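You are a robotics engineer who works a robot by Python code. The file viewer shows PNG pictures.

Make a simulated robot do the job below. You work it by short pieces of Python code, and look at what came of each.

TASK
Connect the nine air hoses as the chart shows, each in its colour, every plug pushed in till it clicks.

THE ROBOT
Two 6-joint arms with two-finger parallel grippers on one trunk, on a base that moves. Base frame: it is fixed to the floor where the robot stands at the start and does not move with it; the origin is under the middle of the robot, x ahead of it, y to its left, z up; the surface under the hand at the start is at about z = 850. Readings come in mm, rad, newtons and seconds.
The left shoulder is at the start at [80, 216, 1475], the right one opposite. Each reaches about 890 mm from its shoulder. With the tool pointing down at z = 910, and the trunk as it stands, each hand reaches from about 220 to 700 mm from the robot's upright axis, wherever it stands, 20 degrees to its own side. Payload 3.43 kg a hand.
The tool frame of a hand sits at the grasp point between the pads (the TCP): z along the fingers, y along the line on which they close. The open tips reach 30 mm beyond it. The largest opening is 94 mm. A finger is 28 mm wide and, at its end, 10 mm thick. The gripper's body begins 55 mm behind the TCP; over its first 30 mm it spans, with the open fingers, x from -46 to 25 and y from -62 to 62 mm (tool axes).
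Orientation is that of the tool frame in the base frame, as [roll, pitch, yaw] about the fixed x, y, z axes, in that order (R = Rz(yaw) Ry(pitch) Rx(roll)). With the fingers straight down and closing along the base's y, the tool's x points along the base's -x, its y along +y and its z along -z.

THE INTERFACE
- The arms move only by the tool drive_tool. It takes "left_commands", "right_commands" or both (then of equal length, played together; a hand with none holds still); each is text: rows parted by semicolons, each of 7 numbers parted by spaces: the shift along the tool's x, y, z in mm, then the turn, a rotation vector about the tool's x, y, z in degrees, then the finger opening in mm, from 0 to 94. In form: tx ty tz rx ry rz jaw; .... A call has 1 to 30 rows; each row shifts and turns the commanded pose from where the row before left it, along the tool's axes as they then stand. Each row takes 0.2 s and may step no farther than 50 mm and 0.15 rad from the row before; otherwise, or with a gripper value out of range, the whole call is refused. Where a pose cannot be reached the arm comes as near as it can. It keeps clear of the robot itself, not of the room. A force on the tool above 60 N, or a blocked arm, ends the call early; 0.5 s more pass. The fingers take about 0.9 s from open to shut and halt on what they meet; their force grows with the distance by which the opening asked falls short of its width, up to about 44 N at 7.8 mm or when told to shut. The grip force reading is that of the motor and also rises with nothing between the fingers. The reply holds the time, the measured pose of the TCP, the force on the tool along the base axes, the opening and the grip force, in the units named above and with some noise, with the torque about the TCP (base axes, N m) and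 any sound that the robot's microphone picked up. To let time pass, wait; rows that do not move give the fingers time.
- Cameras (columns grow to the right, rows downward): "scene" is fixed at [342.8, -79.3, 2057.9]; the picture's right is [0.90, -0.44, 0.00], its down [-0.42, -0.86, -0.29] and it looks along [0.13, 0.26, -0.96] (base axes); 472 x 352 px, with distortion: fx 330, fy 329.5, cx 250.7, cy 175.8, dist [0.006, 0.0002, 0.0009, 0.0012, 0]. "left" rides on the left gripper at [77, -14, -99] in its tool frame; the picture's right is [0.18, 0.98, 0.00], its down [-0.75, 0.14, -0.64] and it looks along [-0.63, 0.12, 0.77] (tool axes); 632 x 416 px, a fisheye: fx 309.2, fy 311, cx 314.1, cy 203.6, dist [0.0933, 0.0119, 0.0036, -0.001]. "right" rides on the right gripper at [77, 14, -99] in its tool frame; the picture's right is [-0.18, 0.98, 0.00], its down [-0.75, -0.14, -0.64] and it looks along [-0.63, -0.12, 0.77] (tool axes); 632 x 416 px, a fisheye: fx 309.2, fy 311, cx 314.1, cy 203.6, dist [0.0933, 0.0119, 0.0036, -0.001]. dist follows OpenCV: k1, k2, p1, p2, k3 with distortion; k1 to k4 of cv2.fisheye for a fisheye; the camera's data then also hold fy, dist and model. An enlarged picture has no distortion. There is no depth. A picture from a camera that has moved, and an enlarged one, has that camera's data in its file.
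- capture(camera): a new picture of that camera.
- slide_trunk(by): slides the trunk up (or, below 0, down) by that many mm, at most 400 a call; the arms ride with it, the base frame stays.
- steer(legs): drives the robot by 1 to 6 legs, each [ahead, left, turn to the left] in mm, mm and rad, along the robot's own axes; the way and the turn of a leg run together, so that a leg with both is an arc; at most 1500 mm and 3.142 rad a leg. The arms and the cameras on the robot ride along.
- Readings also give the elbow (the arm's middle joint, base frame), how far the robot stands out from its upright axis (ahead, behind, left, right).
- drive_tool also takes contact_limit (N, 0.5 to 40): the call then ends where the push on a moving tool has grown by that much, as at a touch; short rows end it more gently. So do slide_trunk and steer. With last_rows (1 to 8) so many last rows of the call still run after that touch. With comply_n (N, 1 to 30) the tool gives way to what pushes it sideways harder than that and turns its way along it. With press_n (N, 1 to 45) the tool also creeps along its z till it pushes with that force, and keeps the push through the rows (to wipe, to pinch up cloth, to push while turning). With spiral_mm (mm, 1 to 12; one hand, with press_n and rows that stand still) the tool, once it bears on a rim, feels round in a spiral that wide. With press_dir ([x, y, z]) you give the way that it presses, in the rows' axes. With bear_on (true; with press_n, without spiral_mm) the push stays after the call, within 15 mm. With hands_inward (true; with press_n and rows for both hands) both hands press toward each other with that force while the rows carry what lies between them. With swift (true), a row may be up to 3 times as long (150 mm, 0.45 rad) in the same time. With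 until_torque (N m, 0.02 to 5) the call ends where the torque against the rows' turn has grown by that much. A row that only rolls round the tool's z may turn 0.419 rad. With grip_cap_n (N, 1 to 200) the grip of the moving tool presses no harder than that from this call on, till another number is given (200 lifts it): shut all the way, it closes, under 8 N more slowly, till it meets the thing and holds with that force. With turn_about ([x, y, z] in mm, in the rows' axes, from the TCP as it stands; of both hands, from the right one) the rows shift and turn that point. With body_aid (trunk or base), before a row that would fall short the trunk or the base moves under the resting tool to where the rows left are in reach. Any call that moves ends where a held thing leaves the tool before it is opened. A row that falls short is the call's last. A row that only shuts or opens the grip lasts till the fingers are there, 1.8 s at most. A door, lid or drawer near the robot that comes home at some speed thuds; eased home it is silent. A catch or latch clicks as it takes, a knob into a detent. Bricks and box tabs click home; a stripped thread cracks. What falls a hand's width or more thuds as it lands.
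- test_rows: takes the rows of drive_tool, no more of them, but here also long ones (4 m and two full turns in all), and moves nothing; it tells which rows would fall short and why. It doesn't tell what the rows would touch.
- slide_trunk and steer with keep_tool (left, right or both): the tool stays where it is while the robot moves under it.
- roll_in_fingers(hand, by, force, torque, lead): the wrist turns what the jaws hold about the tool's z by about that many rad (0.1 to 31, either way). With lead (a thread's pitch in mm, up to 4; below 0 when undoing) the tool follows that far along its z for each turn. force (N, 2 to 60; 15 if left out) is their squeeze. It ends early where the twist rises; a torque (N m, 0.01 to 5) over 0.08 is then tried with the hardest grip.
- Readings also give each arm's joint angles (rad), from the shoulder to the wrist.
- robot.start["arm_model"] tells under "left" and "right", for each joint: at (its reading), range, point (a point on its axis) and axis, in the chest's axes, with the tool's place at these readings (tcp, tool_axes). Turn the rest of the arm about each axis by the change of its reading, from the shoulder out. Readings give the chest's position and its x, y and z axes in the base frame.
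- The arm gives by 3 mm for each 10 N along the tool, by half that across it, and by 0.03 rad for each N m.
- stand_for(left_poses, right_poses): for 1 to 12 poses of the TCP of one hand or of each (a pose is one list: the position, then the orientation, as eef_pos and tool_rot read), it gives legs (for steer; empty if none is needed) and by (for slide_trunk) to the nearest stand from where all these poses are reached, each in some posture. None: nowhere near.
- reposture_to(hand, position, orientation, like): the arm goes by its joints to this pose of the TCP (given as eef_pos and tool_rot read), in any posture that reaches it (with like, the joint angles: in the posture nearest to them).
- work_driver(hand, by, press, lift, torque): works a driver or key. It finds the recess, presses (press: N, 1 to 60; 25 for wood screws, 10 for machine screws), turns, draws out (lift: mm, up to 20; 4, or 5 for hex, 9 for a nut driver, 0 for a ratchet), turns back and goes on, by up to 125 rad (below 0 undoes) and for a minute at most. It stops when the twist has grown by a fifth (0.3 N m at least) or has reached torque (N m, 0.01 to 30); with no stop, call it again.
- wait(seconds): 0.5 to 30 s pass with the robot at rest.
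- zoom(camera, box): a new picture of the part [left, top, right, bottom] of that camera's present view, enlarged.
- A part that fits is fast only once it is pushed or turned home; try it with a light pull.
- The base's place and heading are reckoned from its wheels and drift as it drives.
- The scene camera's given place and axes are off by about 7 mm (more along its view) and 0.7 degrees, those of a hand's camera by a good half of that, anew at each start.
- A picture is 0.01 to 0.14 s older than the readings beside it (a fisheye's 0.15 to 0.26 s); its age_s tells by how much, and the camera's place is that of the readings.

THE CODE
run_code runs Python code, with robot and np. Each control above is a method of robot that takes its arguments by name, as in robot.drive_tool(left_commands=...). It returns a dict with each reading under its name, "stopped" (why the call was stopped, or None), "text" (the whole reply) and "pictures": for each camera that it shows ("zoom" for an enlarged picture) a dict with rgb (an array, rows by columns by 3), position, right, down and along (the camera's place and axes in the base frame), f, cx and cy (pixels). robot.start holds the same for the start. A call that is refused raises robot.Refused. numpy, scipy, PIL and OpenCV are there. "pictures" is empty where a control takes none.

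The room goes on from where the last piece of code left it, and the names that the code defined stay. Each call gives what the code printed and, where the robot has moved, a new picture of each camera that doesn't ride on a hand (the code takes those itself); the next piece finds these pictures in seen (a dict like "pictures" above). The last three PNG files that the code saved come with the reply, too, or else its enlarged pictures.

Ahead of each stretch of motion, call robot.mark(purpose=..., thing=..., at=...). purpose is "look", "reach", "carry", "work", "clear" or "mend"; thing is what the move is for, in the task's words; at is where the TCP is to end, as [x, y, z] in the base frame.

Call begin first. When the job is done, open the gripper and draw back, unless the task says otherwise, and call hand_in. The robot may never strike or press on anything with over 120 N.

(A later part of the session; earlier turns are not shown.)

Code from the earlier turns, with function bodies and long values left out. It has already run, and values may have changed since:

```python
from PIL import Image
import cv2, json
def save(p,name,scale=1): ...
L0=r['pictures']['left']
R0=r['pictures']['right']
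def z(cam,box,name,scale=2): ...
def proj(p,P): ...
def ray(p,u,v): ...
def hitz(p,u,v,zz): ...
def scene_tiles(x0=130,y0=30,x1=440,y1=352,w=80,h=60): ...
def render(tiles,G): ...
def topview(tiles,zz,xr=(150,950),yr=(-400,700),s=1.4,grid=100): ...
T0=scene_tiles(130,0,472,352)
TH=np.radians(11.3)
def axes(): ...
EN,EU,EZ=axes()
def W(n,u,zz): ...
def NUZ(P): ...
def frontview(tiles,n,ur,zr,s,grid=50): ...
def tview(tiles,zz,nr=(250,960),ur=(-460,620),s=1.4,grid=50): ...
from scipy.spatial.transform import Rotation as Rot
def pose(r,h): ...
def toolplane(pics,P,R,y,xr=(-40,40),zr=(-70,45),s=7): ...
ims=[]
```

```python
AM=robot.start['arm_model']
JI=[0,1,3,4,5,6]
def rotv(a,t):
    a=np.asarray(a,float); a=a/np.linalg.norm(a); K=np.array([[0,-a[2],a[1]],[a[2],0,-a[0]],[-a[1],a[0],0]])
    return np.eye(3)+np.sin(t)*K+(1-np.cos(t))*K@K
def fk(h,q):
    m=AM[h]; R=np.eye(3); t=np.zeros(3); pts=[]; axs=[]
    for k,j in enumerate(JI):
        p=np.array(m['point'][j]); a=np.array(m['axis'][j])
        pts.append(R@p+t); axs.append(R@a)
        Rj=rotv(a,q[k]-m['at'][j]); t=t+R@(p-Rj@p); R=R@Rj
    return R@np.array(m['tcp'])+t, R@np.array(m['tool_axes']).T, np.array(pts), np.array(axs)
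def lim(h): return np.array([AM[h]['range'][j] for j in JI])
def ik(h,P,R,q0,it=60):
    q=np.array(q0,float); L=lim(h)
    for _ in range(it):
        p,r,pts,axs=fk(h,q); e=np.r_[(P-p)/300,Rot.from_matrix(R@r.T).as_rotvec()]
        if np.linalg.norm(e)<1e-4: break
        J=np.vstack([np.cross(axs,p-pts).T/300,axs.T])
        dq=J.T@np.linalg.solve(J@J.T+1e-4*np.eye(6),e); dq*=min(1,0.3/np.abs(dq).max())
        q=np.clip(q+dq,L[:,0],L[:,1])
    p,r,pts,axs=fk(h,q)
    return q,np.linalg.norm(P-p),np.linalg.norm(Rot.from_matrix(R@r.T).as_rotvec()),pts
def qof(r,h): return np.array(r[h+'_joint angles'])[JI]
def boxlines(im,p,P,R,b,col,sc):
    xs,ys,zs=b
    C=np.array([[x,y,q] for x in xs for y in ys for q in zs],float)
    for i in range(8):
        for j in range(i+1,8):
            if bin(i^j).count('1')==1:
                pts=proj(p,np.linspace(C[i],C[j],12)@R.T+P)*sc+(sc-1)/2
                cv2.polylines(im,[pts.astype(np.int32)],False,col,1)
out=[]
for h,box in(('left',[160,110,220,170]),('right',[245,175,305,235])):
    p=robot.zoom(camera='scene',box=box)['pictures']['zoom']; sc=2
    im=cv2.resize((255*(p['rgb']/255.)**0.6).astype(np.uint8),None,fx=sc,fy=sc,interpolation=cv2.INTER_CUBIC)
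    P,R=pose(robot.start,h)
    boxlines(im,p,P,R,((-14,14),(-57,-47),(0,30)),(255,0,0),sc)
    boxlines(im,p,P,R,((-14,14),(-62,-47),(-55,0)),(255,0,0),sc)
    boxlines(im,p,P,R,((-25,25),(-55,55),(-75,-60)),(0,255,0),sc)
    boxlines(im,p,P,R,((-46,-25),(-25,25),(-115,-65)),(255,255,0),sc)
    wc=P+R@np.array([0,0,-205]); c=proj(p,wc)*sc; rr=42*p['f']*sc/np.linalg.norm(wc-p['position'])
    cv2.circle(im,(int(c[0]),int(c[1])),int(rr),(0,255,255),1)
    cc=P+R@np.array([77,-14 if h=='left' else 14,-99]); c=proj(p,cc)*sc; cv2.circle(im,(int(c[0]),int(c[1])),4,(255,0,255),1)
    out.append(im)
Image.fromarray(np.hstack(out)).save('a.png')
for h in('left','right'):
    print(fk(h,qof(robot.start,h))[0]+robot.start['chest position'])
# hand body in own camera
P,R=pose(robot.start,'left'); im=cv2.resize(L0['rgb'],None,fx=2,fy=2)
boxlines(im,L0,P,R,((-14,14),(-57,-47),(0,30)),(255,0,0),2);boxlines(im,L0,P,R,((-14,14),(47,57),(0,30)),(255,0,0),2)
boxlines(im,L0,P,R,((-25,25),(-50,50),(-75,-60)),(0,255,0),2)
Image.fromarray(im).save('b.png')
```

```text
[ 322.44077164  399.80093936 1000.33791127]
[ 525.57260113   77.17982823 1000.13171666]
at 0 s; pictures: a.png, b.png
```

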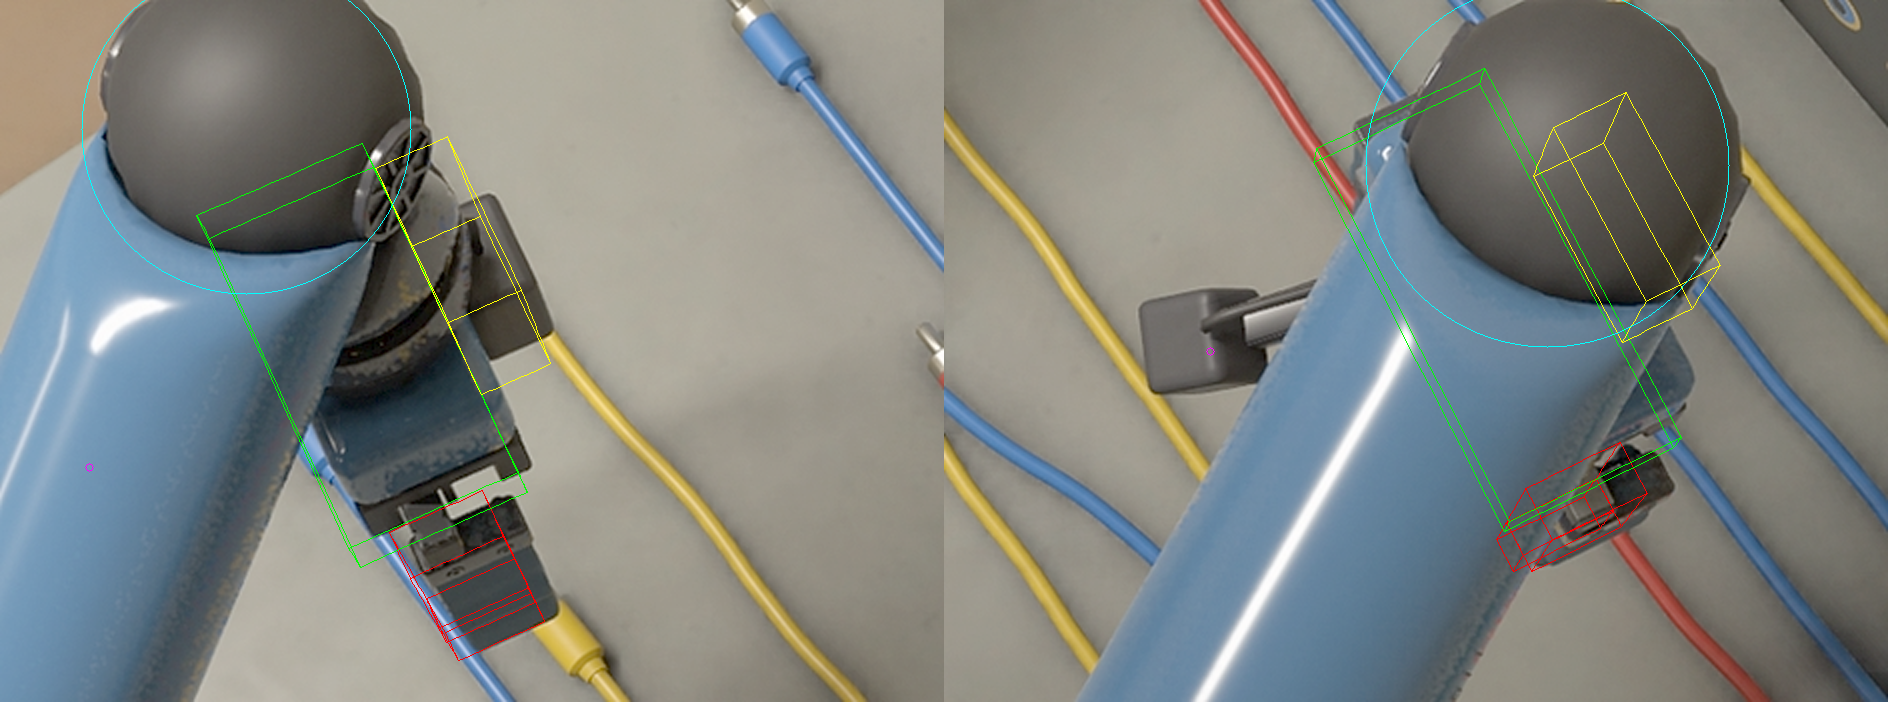

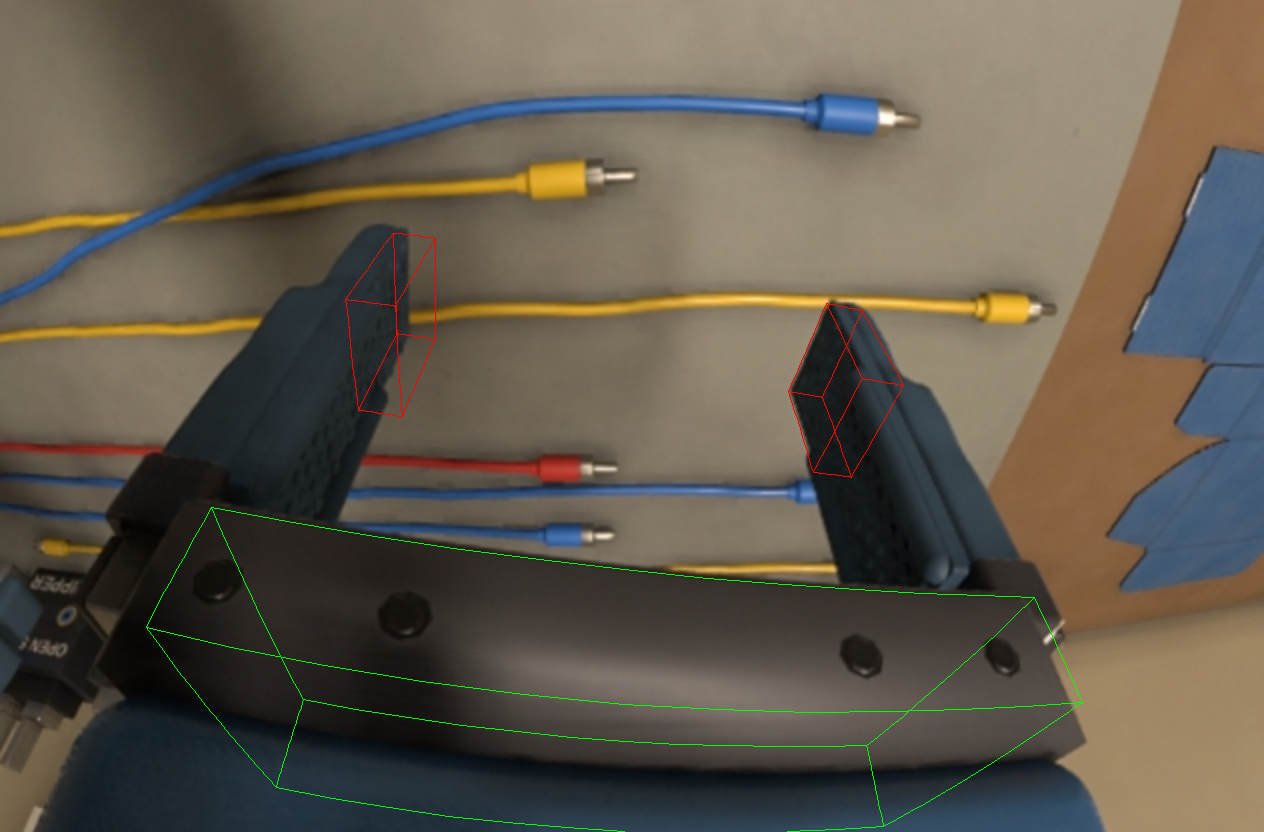

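```python
PORT=dict(OUT=512,BACK=456,HOLD=383.3,FREE=343.6,AIR=271,P=200,A=167,B=134,C=101,D=68,E=35,F=1.5,G=-31.5,H=-64.5,OPEN=-144,SHUT=-192,LEFT=-281,RIGHT=-335)
PLUG={'1':((851,379),(850,-272)),'2':((822,505),(823,-147)),'3':((668,505),(668,-146)),'4':((625,290),(626,-360)),'5':((589,438),(589,-215)),'6':((566,292),(561,-359)),'7':((465,500),(472,-142)),'8':((378,420),(456,-229)),'9':((409,301),(412,-347))}
# obstacles in (n,u,z)
OBS={'pusher':((713,771),(429,538),(850,947)),'cyl':((722,764),(405,532),(947,992)),'clamp':((713,771),(320,404),(850,947)),'clamptop':((725,762),(320,385),(947,1010)),
'air':((713,771),(241,300),(850,947)),'airtop':((711,765),(250,292),(947,1025)),'valves':((713,771),(-88,222),(850,947)),'sol':((719,765),(-76,172),(947,970)),'sol2':((723,762),(-70,165),(947,996)),
'grip':((713,771),(-217,-118),(850,947)),'griptop':((724,762),(-207,-128),(947,980)),'gripjaw':((732,754),(-192,-144),(947,1015)),'swivel':((713,771),(-362,-252),(850,947)),'disc':((714,770),(-335,-278),(947,970)),
'chart':((864,872),(-233,373),(1016,1362)),'postL':((864,890),(305,326),(850,1300)),'postR':((864,890),(-193,-172),(850,1300)),'wall':((915,1200),(-2000,2000),(0,3000)),'printer':((715,850),(545,700),(850,985))}
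def boxpts(xs,ys,zs,st=7):
    g=[np.linspace(a,b,max(2,int(np.ceil((b-a)/st))+1)) for a,b in(xs,ys,zs)]
    G=np.stack(np.meshgrid(*g,indexing='ij'),-1); m=np.ones(G.shape[:3],bool); m[1:-1,1:-1,1:-1]=False
    return G[m]
from functools import lru_cache
@lru_cache(None)
def handpts(h,w):
    s=-1 if h=='left' else 1
    f=[boxpts((-14,14),(w/2,w/2+11),(0,30)),boxpts((-14,14),(-w/2-11,-w/2),(0,30))]
    b=[boxpts((-14,14),(w/2,w/2+15),(-58,0)),boxpts((-14,14),(-w/2-15,-w/2),(-58,0)),boxpts((-25,25),(-51,51),(-125,-57)),boxpts((-46,-25),(-20,20),(-130,-78)),boxpts((68,104),(s*14-15,s*14+17),(-125,-90)),boxpts((25,80),(s*10-8,s*10+8),(-128,-112))]
    return np.vstack(f),np.vstack(b)
OB=np.array(list(OBS.values()),float); OBN=list(OBS)
def sdist(Q,rad=0):
    c=OB.mean(2); hs=(OB[...,1]-OB[...,0])/2
    d=np.abs(Q[:,None,:]-c[None])-hs[None]
    D=np.linalg.norm(np.maximum(d,0),axis=2)+np.minimum(d.max(2),0)-np.reshape(rad,(-1,1))
    i=np.unravel_index(D.argmin(),D.shape); return D[i],OBN[i[1]]
def clear_nuz(h,P,R,w,elbow=None,sh=None):
    f,b=handpts(h,int(round(w)))
    df=sdist(f@R.T+P); db=sdist(b@R.T+P)
    wc=P-205*R[:,2]
    Q=[P-t*R[:,2] for t in(135,155,175)]+[wc]; rad=[35,35,35,44]
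    if elbow is not None:
        Q+=list(np.linspace(wc,elbow,12)[1:]); rad+=[38]*10+[48]
    da=sdist(np.array(Q),np.array(rad))
    return df,db,da
def Rgrip(yaw,phi,lean=0):
    # nuz frame; yaw: direction of the plug's pin (0 = into ports, +90 = left); phi: hand leans back from the pin; lean: roll about the pin's axis
    R0=np.array([[-1,0,0],[0,1,0],[0,0,-1.]])
    return rotv([0,0,1],np.radians(yaw))@rotv([1,0,0],np.radians(lean))@rotv([0,1,0],-np.radians(phi))@R0
def tcp_for(G,R,a=27): return np.array(G,float)-a*R[:,2]
Q0={'left':np.array([0,0.6,1.2,0,-1.6,0]),'right':np.array([0,0.6,1.2,0,-1.6,0])}
def ik_stand(h,P,R,stand,q0=None):
    n0,u0,hd,zc=stand; Rz=rotv([0,0,1],hd)
    Pc=Rz.T@(P-np.array([n0,u0,zc])); Rc=Rz.T@R
    if q0 is None:
        q0=Q0[h].copy(); sh=np.array(AM[h]['point'][1]); d=Pc-205*Rc[:,2]-sh; a=np.arctan2(d[1],d[0]); yw=np.arctan2(-Rc[1,0],-Rc[0,0])
        q0[0]=a if h=='left' else -a; q0[5]=yw-a
    q,e,er,pts=ik(h,Pc,Rc,q0); L=lim(h)
    mg=np.minimum(q-L[:,0],L[:,1]-q)
    return q,e+er*300,mg,Rz@pts[2]+np.array([n0,u0,zc])
R=Rgrip(0,16); print(R.round(2))
tasks=[]
for k in '3456789':
    for h,(n,u),yw in zip(('left','right'),PLUG[k],(90,-90)):
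        R=Rgrip(yw,16); tasks.append((k+h[0],h,tcp_for((n,u,858),R),R))
for h,names in(('left','OUT BACK HOLD FREE AIR A B E F'),('right','P C D G H OPEN SHUT LEFT RIGHT')):
    for nm in names.split():
        R=Rgrip(0,16); tasks.append((nm,h,tcp_for((696,PORT[nm],893),R),R))
for n0 in(40,70,100):
  for zc in(1400,1440,1480):
    res=[]
    for nm,h,P,R in tasks:
        q,e,mg,el=ik_stand(h,P,R,(n0,80,0,zc))
        if e>1 or mg[2]<0.3 or mg[4]<0.05: res.append(f"{nm}:{e:.0f}/el{mg[2]:.2f}/w{mg[4]:.2f}")
    print(n0,zc,res)
```

```text
[[-0.96  0.    0.28]
 [ 0.    1.    0.  ]
 [-0.28  0.   -0.96]]
40 1400 ['3r:484/el0.93/w0.42', '7r:487/el0.75/w0.15']
40 1440 ['3r:471/el0.74/w0.57', '7r:477/el0.87/w0.27', 'P:15/el0.39/w0.93']
40 1480 ['3l:15/el0.00/w1.08', '3r:467/el0.00/w1.02', '7r:466/el1.00/w0.39', 'F:15/el0.00/w1.21', 'P:34/el0.30/w1.02']
70 1400 ['3r:489/el1.12/w0.34', '7r:484/el0.67/w0.14']
70 1440 ['3r:478/el0.96/w0.48', '7r:473/el0.78/w0.26']
70 1480 ['3r:464/el0.75/w0.63', '7r:462/el0.91/w0.38', 'P:12/el0.00/w1.19']
100 1400 ['3r:492/el1.26/w0.29', '7r:478/el0.59/w0.14']
100 1440 ['3r:481/el1.13/w0.41', '7r:468/el0.70/w0.26']
100 1480 ['3r:469/el0.96/w0.55', '7r:457/el0.83/w0.38']
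at 0 s; pictures: none, as the robot has not moved
```

```python
def ik_stand(h,P,R,stand,q0=None):
    n0,u0,hd,zc=stand; Rz=rotv([0,0,1],hd)
    Pc=Rz.T@(P-np.array([n0,u0,zc])); Rc=Rz.T@R
    if q0 is None:
        q0=Q0[h].copy(); sh=np.array(AM[h]['point'][1]); d=Pc-205*Rc[:,2]-sh; a=np.arctan2(d[1],d[0]); yw=np.arctan2(-Rc[1,0],-Rc[0,0])
        s=1 if h=='left' else -1
        q0[0]=s*a; q0[5]=s*(yw-a)
    q,e,er,pts=ik(h,Pc,Rc,q0); L=lim(h)
    mg=np.minimum(q-L[:,0],L[:,1]-q)
    return q,e+er*300,mg,Rz@pts[2]+np.array([n0,u0,zc])
for n0 in(70,90,110):
  for zc in(1350,1400,1440):
    res=[]
    for nm,h,P,R in tasks:
        q,e,mg,el=ik_stand(h,P,R,(n0,80,0,zc))
        if e>1 or mg[2]<0.5 or mg[4]<0.1: res.append(f"{nm}:{e:.0f}/el{mg[2]:.2f}/w{mg[4]:.2f}")
    print(n0,zc,res)
def fmt(c): return ' '.join(f"{d:.0f}{n}" for d,n in c)
for k,h,i,yw in(('3','left',0,90),('3','right',1,-90),('1','left',0,90),('1','right',1,-90),('2','left',0,90),('2','right',1,-90)):
    best=[]
    for flip in(0,180):
      for phi in(-30,-20,-15,-10,0,10,16):
        for lean in(-15,-10,-5,0,5,10,15):
            R=Rgrip(yw+flip,phi,lean); P=tcp_for((*PLUG[k][i],858),R,28)
            c=clear_nuz(h,P,R,28); best.append((min(x[0] for x in c),flip,phi,lean,fmt(c)))
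    print(k,h)
    bb=sorted(best,reverse=True)
    for b in bb[:4]: print('   ',b[1:])
    for b in [b for b in bb if b[1]==0 and b[2]==16][:2]+[b for b in bb if b[1]==0 and b[2]==0][:2]+[b for b in bb if b[1]==0 and b[2]==-15][:2]: print('  *',b[1:])
for nm in PORT:
    R=Rgrip(0,16); print(nm,fmt(clear_nuz('left',tcp_for((696,PORT[nm],893),R),R,24)))
```

```text
70 1350 ['6l:0/el0.84/w0.05', '7r:6/el0.54/w0.00', '8l:0/el0.30/w0.13', '8r:0/el0.48/w0.06', '9l:9/el0.37/w0.00', '9r:0/el0.46/w0.17']
70 1400 ['8l:0/el0.44/w0.29']
70 1440 []
90 1350 ['4l:0/el0.99/w0.09', '5r:0/el0.84/w0.10', '6l:0/el0.77/w0.03', '7r:8/el0.48/w0.00', '8l:0/el0.26/w0.15', '8r:0/el0.43/w0.06', '9l:7/el0.32/w0.00', '9r:0/el0.42/w0.18']
90 1400 ['8l:0/el0.40/w0.31', '9l:0/el0.46/w0.14']
90 1440 []
110 1350 ['4l:0/el0.91/w0.07', '5r:0/el0.76/w0.08', '6l:0/el0.71/w0.01', '7l:0/el0.49/w0.16', '7r:10/el0.43/w0.00', '8l:0/el0.22/w0.17', '8r:0/el0.38/w0.07', '9l:4/el0.28/w0.00', '9r:0/el0.37/w0.19']
110 1400 ['8l:0/el0.36/w0.34', '9l:0/el0.42/w0.15']
110 1440 ['8l:0/el0.49/w0.46']
3 left
    (180, 0, 15, '20pusher 19pusher 64cyl')
    (0, 0, -15, '20pusher 19pusher 64cyl')
    (180, 10, 15, '20pusher 17pusher 59printer')
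    (0, -10, -15, '20pusher 17pusher 59printer')
  * (0, 16, -15, '19pusher 15pusher 61cyl')
  * (0, 16, -10, '19pusher 8pusher 49cyl')
  * (0, 0, -15, '20pusher 19pusher 64cyl')
  * (0, 0, -10, '20pusher 10pusher 51cyl')
  * (0, -15, -15, '19pusher 16pusher 56printer')
  * (0, -15, -10, '19pusher 9pusher 44printer')
3 right
    (180, 0, -15, '20grip 19grip 69griptop')
    (0, 0, 15, '20grip 19grip 69griptop')
    (180, -10, -15, '20grip 17grip 69griptop')
    (0, 10, 15, '20grip 17grip 69griptop')
  * (0, 16, 15, '19grip 17grip 66sol2')
  * (0, 16, 10, '19grip 9grip 54sol2')
  * (0, 0, 15, '20grip 19grip 69griptop')
  * (0, 0, 10, '20grip 10grip 57gripjaw')
  * (0, -15, 15, '19grip 15grip 66griptop')
  * (0, -15, 10, '19grip 8grip 55griptop')
1 left
    (180, 16, 10, '38wall 11cyl 28cyl')
    (0, -30, -10, '38wall 11chart 28cyl')
    (0, -20, -10, '38wall 10postL 28cyl')
    (0, -15, -10, '38wall 8postL 28chart')
  * (0, 16, -15, '32postL -6postL 12clamptop')
  * (0, 16, -10, '32postL -10postL 5chart')
  * (0, 0, -15, '39postL 0clamptop 12clamptop')
  * (0, 0, -10, '39postL -0chart 7chart')
  * (0, -15, -10, '38wall 8postL 28chart')
  * (0, -15, -15, '38wall -1cyl 15cyl')
1 right
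    (180, 16, -5, '40wall 19disc 41wall')
    (180, 10, -5, '40wall 19disc 38chart')
    (180, 16, 0, '40wall 14wall 21wall')
    (180, 10, 0, '40wall 14wall 21wall')
  * (0, 16, 15, '39wall 2swivel 20chart')
  * (0, 16, 10, '39wall -0postR 6chart')
  * (0, 0, 10, '40wall 4postR 23chart')
  * (0, 0, 15, '40wall -2disc 24disc')
  * (0, -15, 10, '39wall 8disc 33disc')
  * (0, -15, 15, '39wall -2disc 21disc')
2 left
    (0, 16, 10, '25pusher 14pusher 10wall')
    (0, 10, 10, '26pusher 13printer 9wall')
    (180, -20, -10, '25pusher 10printer 8chart')
    (0, 10, 5, '26pusher 7pusher 29wall')
  * (0, 16, 10, '25pusher 14pusher 10wall')
  * (0, 16, 5, '26pusher 7pusher 27chart')
  * (0, 0, 10, '26printer -6printer 9wall')
  * (0, 0, 5, '26pusher -6printer 18printer')
  * (0, -15, 15, '19printer -24printer -9wall')
  * (0, -15, 10, '19printer -32printer -7printer')
2 right
    (180, 0, 0, '19postR 0postR -3chart')
    (180, -10, 0, '19postR 1grip -3chart')
    (180, -15, 0, '19postR 1grip -3chart')
    (180, -20, 0, '20postR 1grip -3chart')
  * (0, 16, 0, '19postR 1grip -3chart')
  * (0, 16, 5, '20postR -6grip 17chart')
  * (0, 0, 0, '19postR 0postR -3chart')
  * (0, 0, 5, '19postR -6grip 17chart')
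  * (0, -15, 5, '19postR -6grip 17chart')
  * (0, -15, 0, '17postR -10postR -3chart')
OUT 3pusher 11pusher 56cyl
BACK 3pusher 11pusher 56cyl
HOLD 3clamp 11clamp 48clamptop
FREE 3clamp 11clamp 47airtop
AIR 3air -0airtop 29airtop
P 3valves 11valves 46airtop
A 3valves 11valves 54sol2
B 3valves 11valves 54sol2
C 3valves 11valves 54sol2
D 3valves 11valves 54sol2
E 3valves 11valves 54sol2
F 3valves 11valves 54sol2
G 3valves 11valves 54sol2
H 3valves 11valves 54sol2
OPEN 3grip 11grip 52gripjaw
SHUT 3grip 11grip 52gripjaw
LEFT 3swivel 11swivel 66disc
RIGHT 3swivel 11swivel 66disc
at 0 s; pictures: none, as the robot has not moved
```

```python
rear=[('1L','left',(851,379),-90,16,10),('1R','right',(850,-272),90,16,-5),('2L','left',(822,505),90,16,8)]
for n0 in(90,110,130,150,170):
  for zc in(1200,1280,1360,1440):
    s=f"{n0} {zc} "
    for nm,h,(n,u),yw,ph,le in rear:
        R=Rgrip(yw,ph,le); P=tcp_for((n,u,858),R)
        q,e,mg,el=ik_stand(h,P,R,(n0,80,0,zc))
        s+=f"| {nm} e{e:.0f} el{mg[2]:.2f} {fmt(clear_nuz(h,P,R,28,el))} "
    print(s)
# rods of the base, seen by the scene camera
p=robot.zoom(camera='scene',box=[0,120,300,352])['pictures']['zoom']
for nm,(u,v) in dict(rod_foot=(972,605),rodtop1=(330,638),rodtop2=(470,905),wheelL=(882,492),wheelR=(1088,945),mast=(800,860)).items():
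    print(nm,[hitz(p,u/3,v/3,zz).round(0) for zz in(100,250,850,1100,1250)])
```

```text
90 1200 | 1L e0 el0.58 38wall 11cyl 28cyl | 1R e22 el0.00 40wall 19disc 40wall | 2L e32 el0.00 25pusher 11pusher 18wall 
90 1280 | 1L e28 el0.00 38wall 11cyl 28cyl | 1R e42 el0.00 40wall 19disc 40wall | 2L e52 el0.00 25pusher 11pusher 18wall 
90 1360 | 1L e42 el0.00 38wall 11cyl 28cyl | 1R e72 el0.00 40wall 19disc 40wall | 2L e81 el0.00 25pusher 11pusher 18wall 
90 1440 | 1L e84 el0.00 38wall 11cyl 28cyl | 1R e111 el0.00 40wall 19disc 40wall | 2L e119 el0.00 25pusher 11pusher 18wall 
110 1200 | 1L e0 el0.80 38wall 11cyl 27clamptop | 1R e0 el0.34 40wall 19disc 40wall | 2L e17 el0.00 25pusher 11pusher 18wall 
110 1280 | 1L e0 el0.57 38wall 11cyl 28cyl | 1R e22 el0.00 40wall 19disc 40wall | 2L e31 el0.00 25pusher 11pusher 18wall 
110 1360 | 1L e21 el0.00 38wall 11cyl 28cyl | 1R e53 el0.00 40wall 19disc 40wall | 2L e61 el0.00 25pusher 11pusher 18wall 
110 1440 | 1L e65 el0.00 38wall 11cyl 28cyl | 1R e92 el0.00 40wall 19disc 40wall | 2L e100 el0.00 25pusher 11pusher 18wall 
130 1200 | 1L e0 el0.97 38wall 11cyl 19clamptop | 1R e0 el0.68 40wall 19disc 40wall | 2L e0 el0.58 25pusher 11pusher 18wall 
130 1280 | 1L e0 el0.79 38wall 11cyl 28cyl | 1R e0 el0.33 40wall 19disc 40wall | 2L e23 el0.00 25pusher 11pusher 18wall 
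130 1360 | 1L e0 el0.35 38wall 11cyl 28cyl | 1R e33 el0.00 40wall 19disc 40wall | 2L e41 el0.00 25pusher 11pusher 18wall 
130 1440 | 1L e45 el0.00 38wall 11cyl 28cyl | 1R e74 el0.00 40wall 19disc 40wall | 2L e81 el0.00 25pusher 11pusher 18wall 
150 1200 | 1L e0 el1.10 38wall 11cyl 12clamptop | 1R e0 el0.87 40wall 19disc 40wall | 2L e0 el0.80 25pusher 11pusher 17clamptop 
150 1280 | 1L e0 el0.95 38wall 11cyl 28cyl | 1R e0 el0.67 40wall 19disc 40wall | 2L e0 el0.57 25pusher 11pusher 18wall 
150 1360 | 1L e0 el0.67 38wall 11cyl 28cyl | 1R e13 el0.00 40wall 19disc 40wall | 2L e21 el0.00 25pusher 11pusher 18wall 
150 1440 | 1L e25 el0.00 38wall 11cyl 28cyl | 1R e55 el0.00 40wall 19disc 40wall | 2L e62 el0.00 25pusher 11pusher 18wall 
170 1200 | 1L e0 el1.22 38wall 11cyl 7clamptop | 1R e0 el1.01 40wall 19disc 38disc | 2L e0 el0.97 25pusher 11pusher 6clamptop 
170 1280 | 1L e0 el1.09 38wall 11cyl 25clamptop | 1R e0 el0.85 40wall 19disc 40wall | 2L e0 el0.79 25pusher 11pusher 18wall 
170 1360 | 1L e0 el0.85 38wall 11cyl 28cyl | 1R e0 el0.51 40wall 19disc 40wall | 2L e0 el0.35 25pusher 11pusher 18wall 
170 1440 | 1L e2 el0.20 38wall 11cyl 28cyl | 1R e36 el0.00 40wall 19disc 40wall | 2L e43 el0.00 25pusher 11pusher 18wall 
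rod_foot [array([207., 127., 100.]), array([218., 112., 250.]), array([259.,  48., 850.]), array([ 277.,   22., 1100.]), array([ 287.,    6., 1250.])]
rodtop1 [array([-540.,  448.,  100.]), array([-472.,  408.,  250.]), array([-202.,  246.,  850.]), array([ -89.,  179., 1100.]), array([ -22.,  138., 1250.])]
rodtop2 [array([-482.,   72.,  100.]), array([-419.,   60.,  250.]), array([-166.,   14.,  850.]), array([ -61.,   -5., 1100.]), array([   3.,  -17., 1250.])]
wheelL [array([161., 310., 100.]), array([175., 280., 250.]), array([231., 161., 850.]), array([ 254.,  111., 1100.]), array([ 268.,   81., 1250.])]
wheelR [array([ 169., -296.,  100.]), array([ 182., -280.,  250.]), array([ 235., -213.,  850.]), array([ 258., -185., 1100.]), array([ 271., -169., 1250.])]
mast [array([-105.,  -57.,  100.]), array([-71., -58., 250.]), array([ 67., -65., 850.]), array([ 124.,  -68., 1100.]), array([ 158.,  -70., 1250.])]
at 0 s; pictures: 055_zoom.png
```

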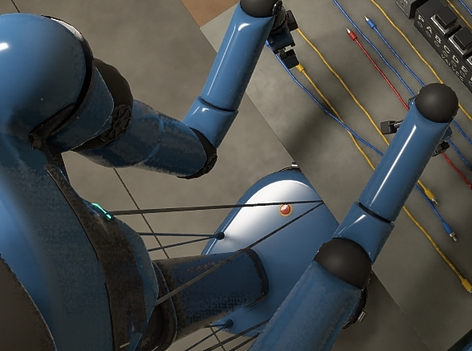

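```python
res=[]
for nm,h,P,R in tasks:
    q,e,mg,el=ik_stand(h,P,R,(125,80,0,1475))
    if e>1 or mg[2]<0.55 or mg[4]<0.15: res.append(f"{nm}:{e:.0f}/el{mg[2]:.2f}/w{mg[4]:.2f} {el.round()}")
print(res)
# keep finger pictures for calibrating the hand cameras
FING0={h:[robot.zoom(camera=h,box=b)['pictures']['zoom'] for b in([130,95,250,215],[370,105,490,225])] for h in('left','right')}
FING0pose={h:pose(robot.start,h) for h in('left','right')}
d=W(122.,80.,0.); th=TH
v=rotv([0,0,1],-th/2)@d*(th/2)/np.sin(th/2)
robot.mark(purpose='reach',thing='stand square to the table, in reach of the hoses and ports',at=[float(x) for x in W(648.,158.,1000.)])
r=robot.steer(legs=[[float(v[0]),float(v[1]),float(th)]])
print(r['text'])
for h,n in(('left','a.png'),('right','b.png')):
    save(robot.capture(camera=h)['pictures'][h],n,2)
```

```text
[]
clock: 1.9
left_eef_pos: [342.5, 552.5, 1001.6]
left_tool_rot: [3.141, 0.001, -2.948]
left_ft_force: [0.2, -0.2, -0.2]
left_wrist_torque: [0.01, 0.03, 0.01]
left_gripper_width: 94.3
left_grip_force: 0.1
left_joint angles: [0.649, -0.105, 0.0, 2.091, 0.0, -1.984, -0.648]
left_elbow: [139.2, 326.9, 1110.5]
right_eef_pos: [603.9, 273.7, 1001.7]
right_tool_rot: [3.14, 0.003, -2.949]
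right_ft_force: [-0.3, 0.2, 0.3]
right_wrist_torque: [0.05, -0.02, 0.01]
right_gripper_width: 93.9
right_grip_force: 0.1
right_joint angles: [-0.581, 0.527, 0.0, 1.236, 0.0, -1.765, 0.581]
right_elbow: [377.6, 53.7, 1182.8]
trunk travel left (down, up): [-806.0, 34.0]
robot x, y, heading: [104.3, 100.9, 0.189]
stands out: [576.0, 376.0, 460.0, 382.0]
chest position: [101.2, 95.8, 1474.9]
chest axes: [[0.9815, 0.1915, 0.0021], [-0.1915, 0.9815, 0.0019], [-0.0017, -0.0023, 1.0]]
at 2 s; pictures: scene, a.png, b.png
```

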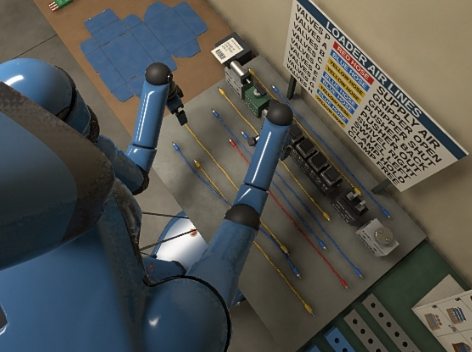

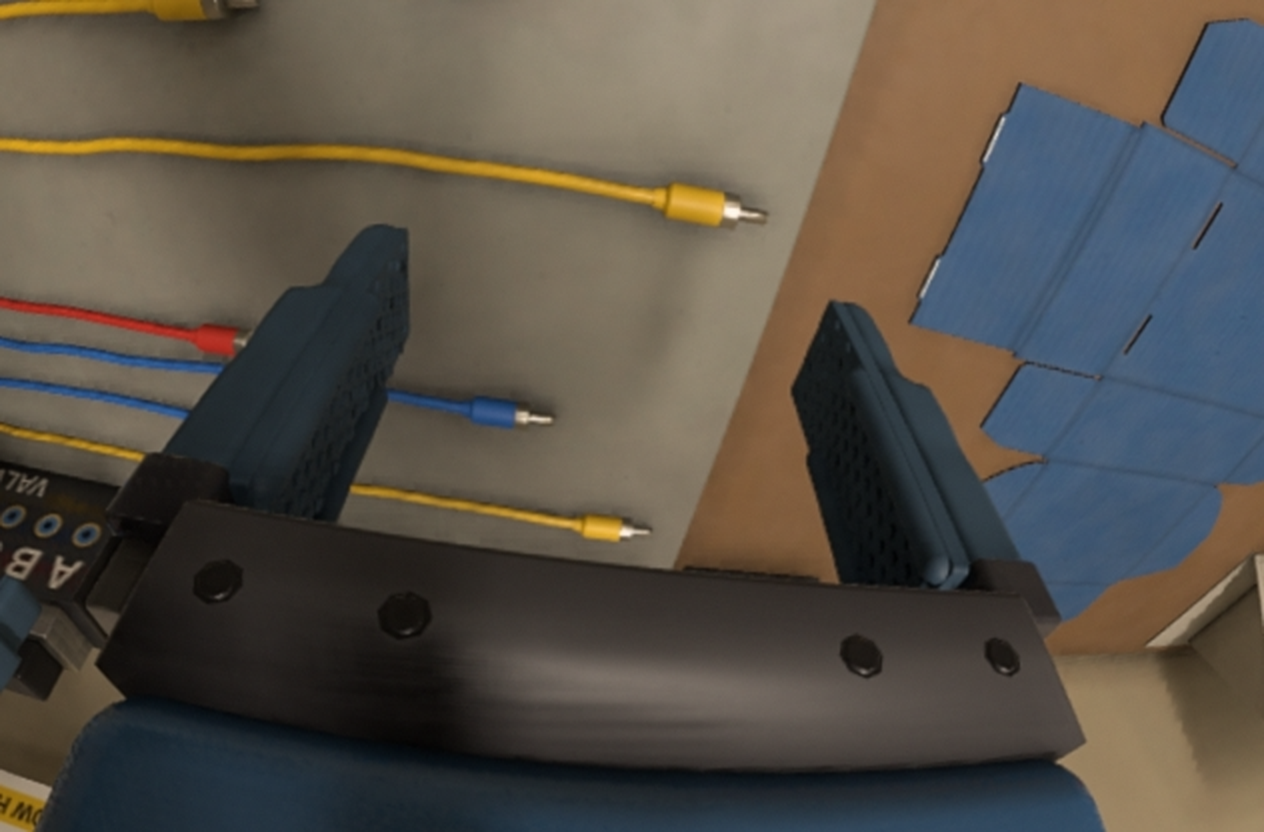

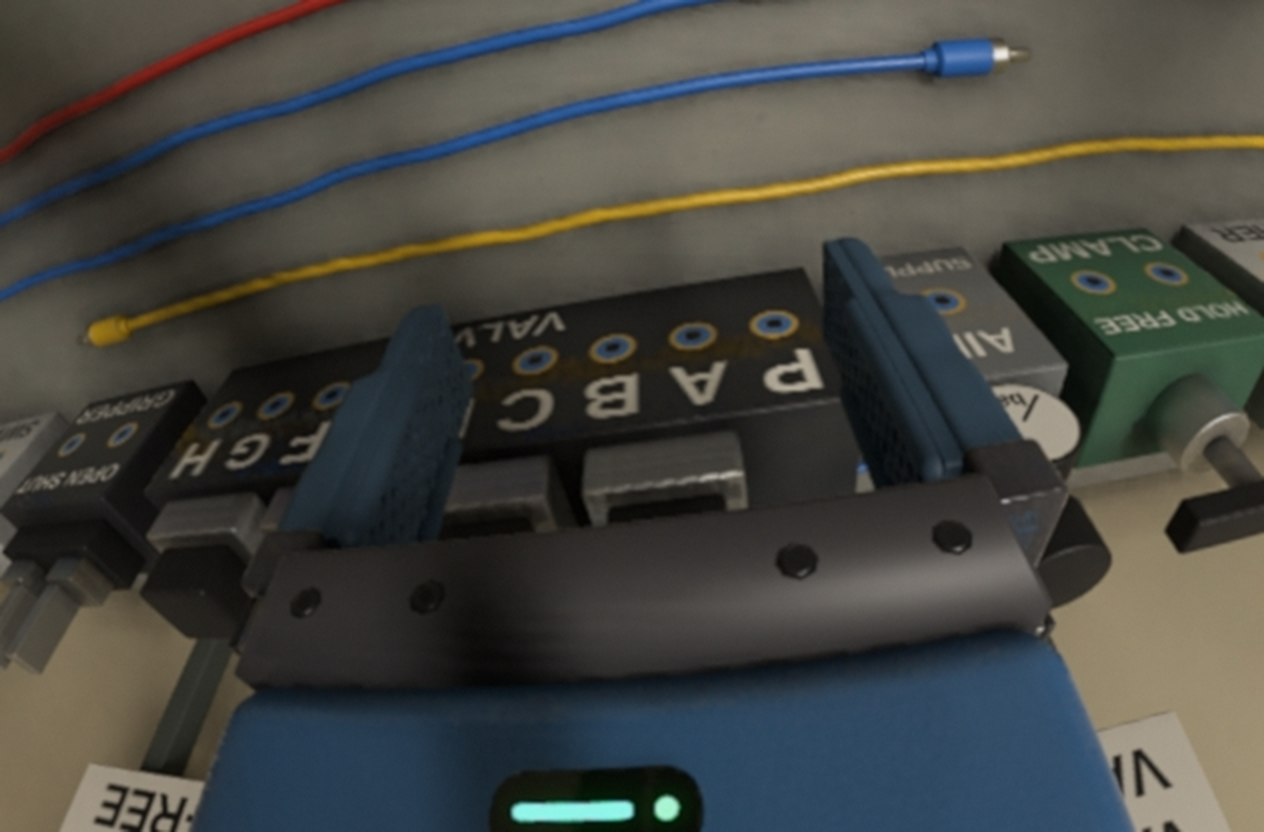

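```python
for i in range(4):
    r=robot.capture(camera='right'); p=r['pictures']['right']
    print([k for k in r.keys()][:8],p['position'],p['along'],r.get('right_eef_pos'),r.get('right_tool_rot'),r.get('clock'))
for i in range(2):
    r=robot.zoom(camera='right',box=[330,140,410,195]); p=r['pictures']['zoom']; print({k:v for k,v in p.items() if k!='rgb'},p['rgb'].shape)
save(p,'a.png',2)
print(r['text'])
p=robot.zoom(camera='left',box=[315,75,395,130])['pictures']['zoom']; save(p,'b.png',2)
T1=scene_tiles(130,0,472,352)
Image.fromarray(tview(T1,858)).save('c.png')
```

```text
['stopped', 'text', 'taken', 'pictures'] [ 523.1  274.2 1100.8] [ 0.6435  0.0064 -0.7654] None None None
['stopped', 'text', 'taken', 'pictures'] [ 523.1  274.2 1100.8] [ 0.6435  0.0064 -0.7654] None None None
['stopped', 'text', 'taken', 'pictures'] [ 523.1  274.2 1100.8] [ 0.6435  0.0064 -0.7654] None None None
['stopped', 'text', 'taken', 'pictures'] [ 523.1  274.2 1100.8] [ 0.6435  0.0064 -0.7654] None None None
{'position': array([ 523.1,  274.2, 1100.8]), 'right': array([-0.0077,  1.    ,  0.0018]), 'down': array([0.7654, 0.0047, 0.6436]), 'along': array([ 0.6435,  0.0064, -0.7654]), 'f': 2345.9, 'cx': -120.7, 'cy': 596.2, 'age_s': 0.185} (632, 632, 3)
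{'position': array([ 523.1,  274.2, 1100.8]), 'right': array([-0.0077,  1.    ,  0.0018]), 'down': array([0.7654, 0.0047, 0.6436]), 'along': array([ 0.6435,  0.0064, -0.7654]), 'f': 2345.9, 'cx': -120.7, 'cy': 596.2, 'age_s': 0.185} (632, 632, 3)
7.59 times; it has an f, cx and cy of its own
at 2 s; pictures: a.png, b.png, c.png
```

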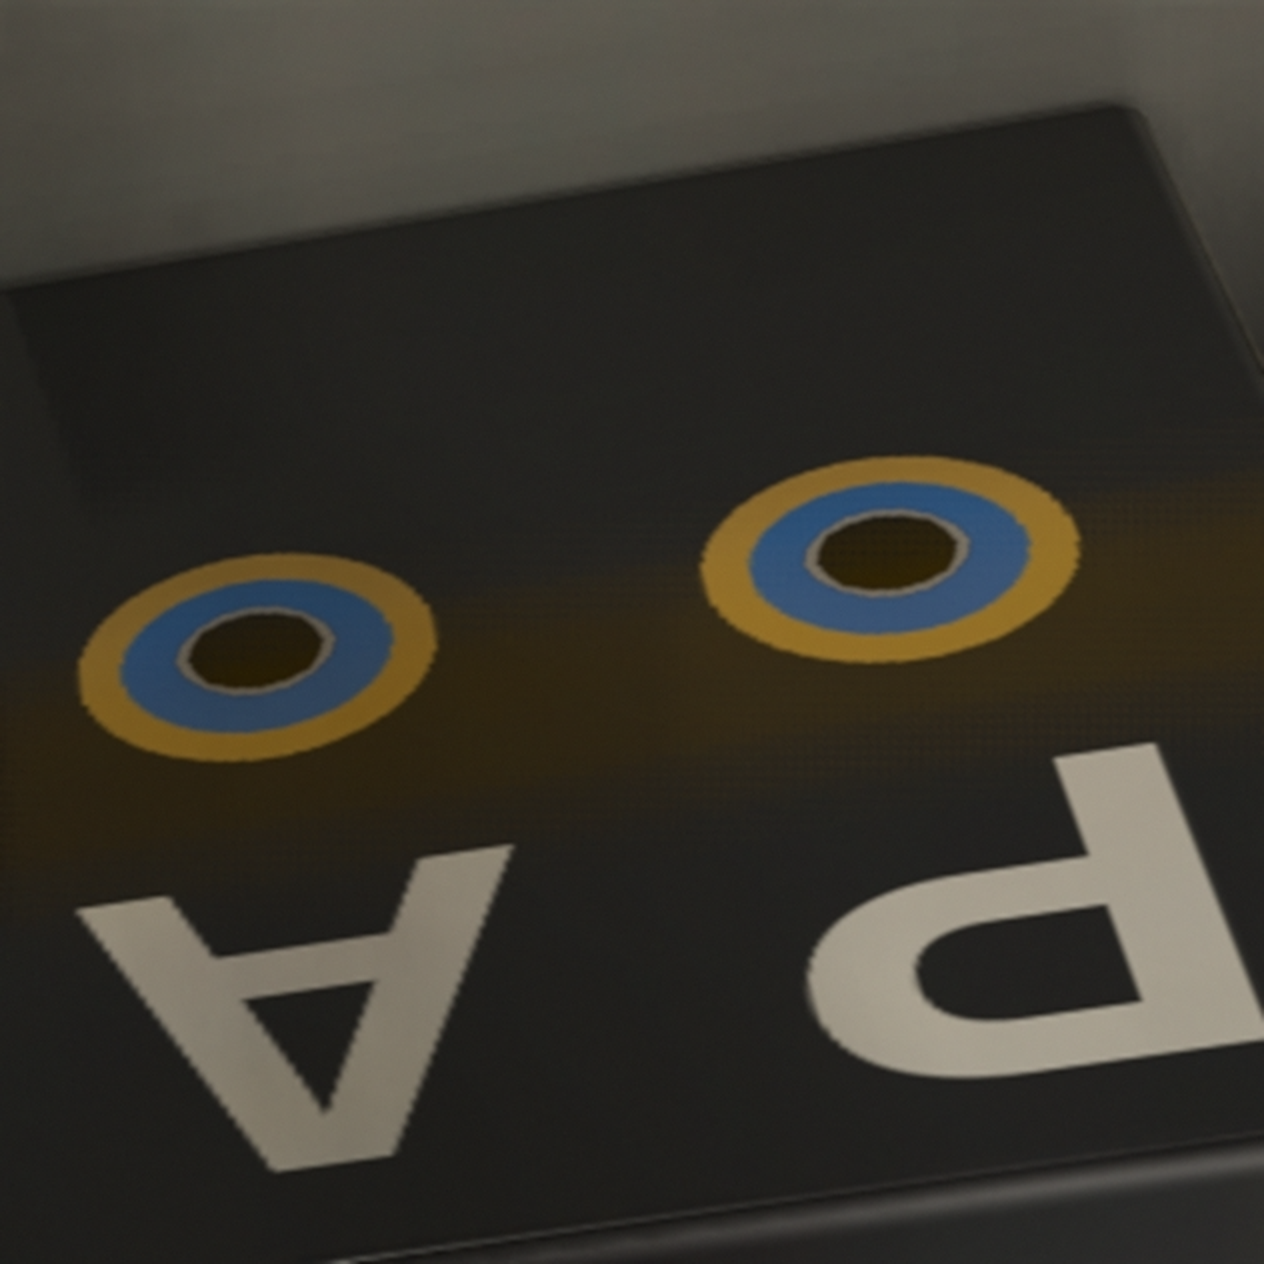

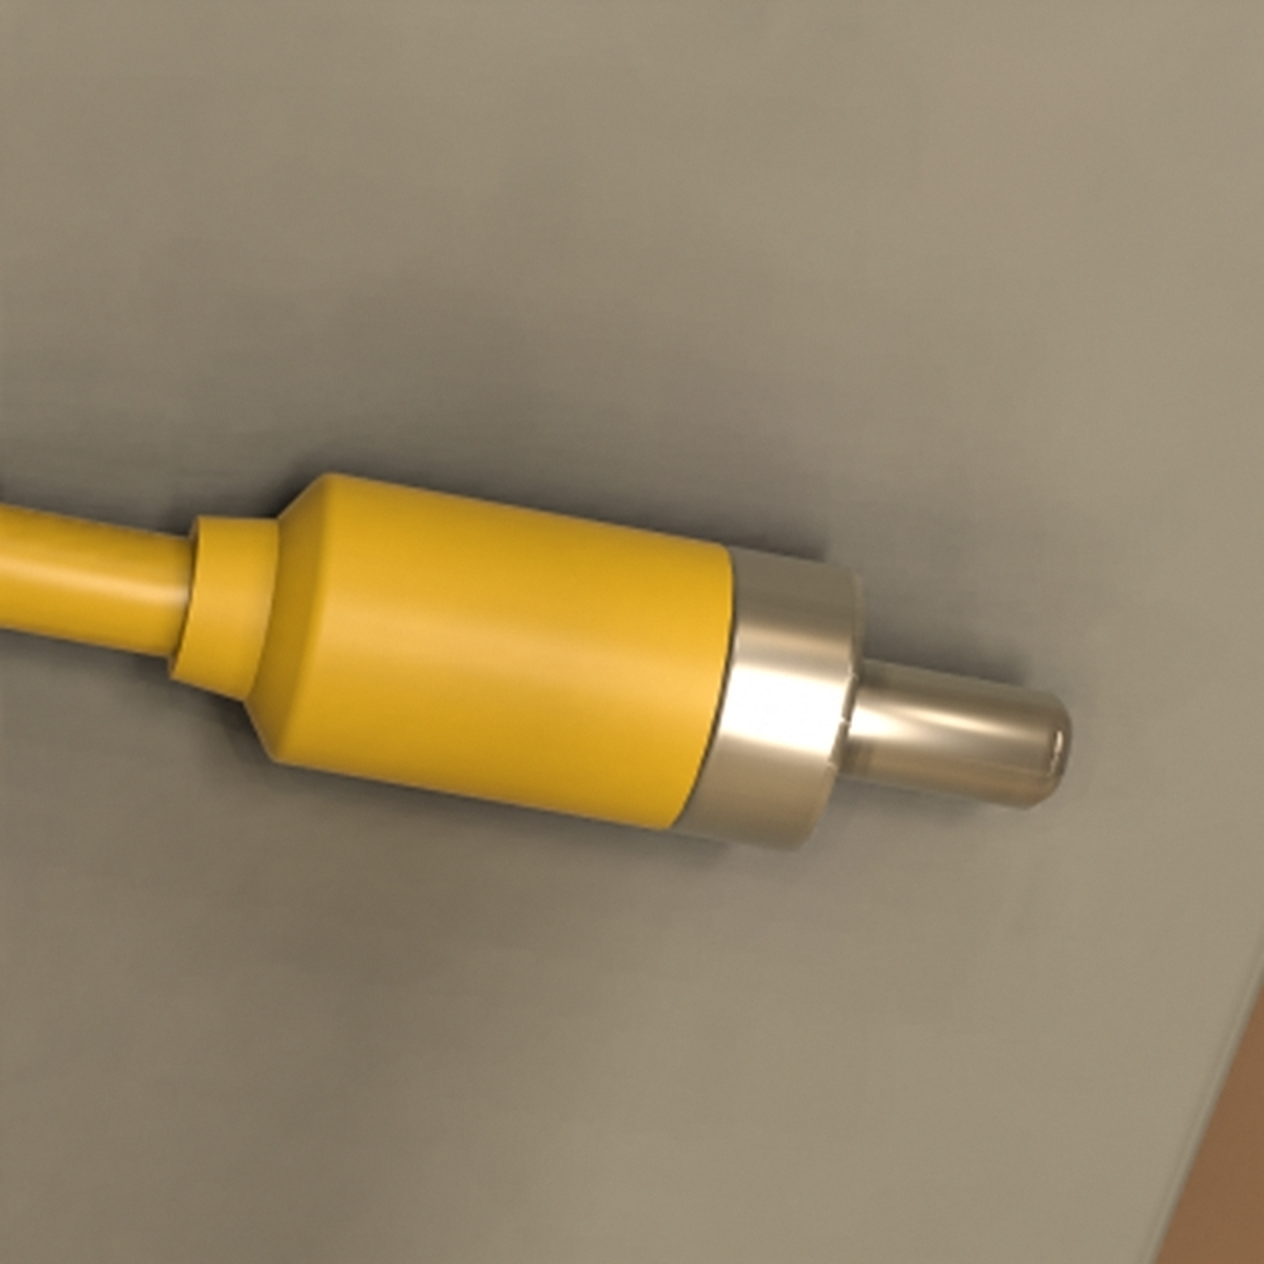

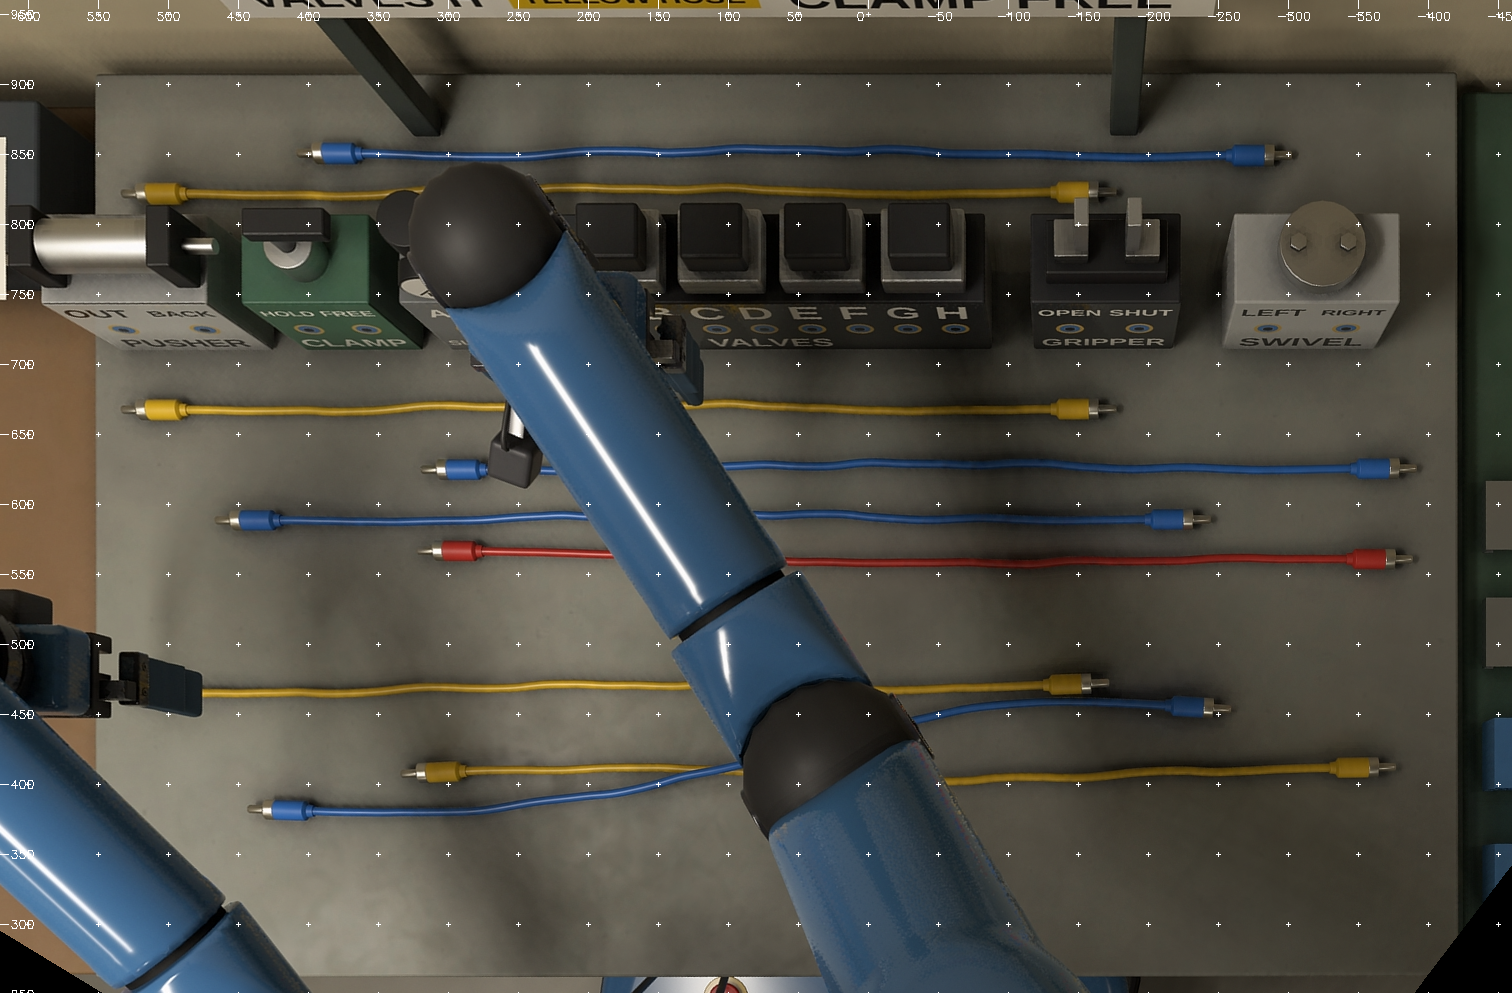

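```python
def gam(im,g=0.55): return (255*(im/255.)**g).astype(np.uint8)
Image.fromarray(np.vstack([np.hstack([gam(p['rgb']) for p in FING0[h]]) for h in('left','right')])).save('a.png')
print([(p['rgb'].shape,p['f']) for h in FING0 for p in FING0[h]])
p=robot.zoom(camera='left',box=[315,75,395,130])['pictures']['zoom']
c=NUZ(hitz(p,270,325,857.5)); print(c, NUZ(p['position']))
im=tview([p],857.5,(c[0]-20,c[0]+20),(c[1]-30,c[1]+35),20,grid=5)
Image.fromarray(im).save('b.png')
```

```text
[((632, 632, 3), 1368.1), ((632, 632, 3), 1403.4), ((632, 632, 3), 1368.1), ((632, 632, 3), 1403.4)]
[455.18854017 505.82979887 857.5       ] [ 366.57913239  459.17142735 1099.        ]
at 2 s; pictures: a.png, b.png
```

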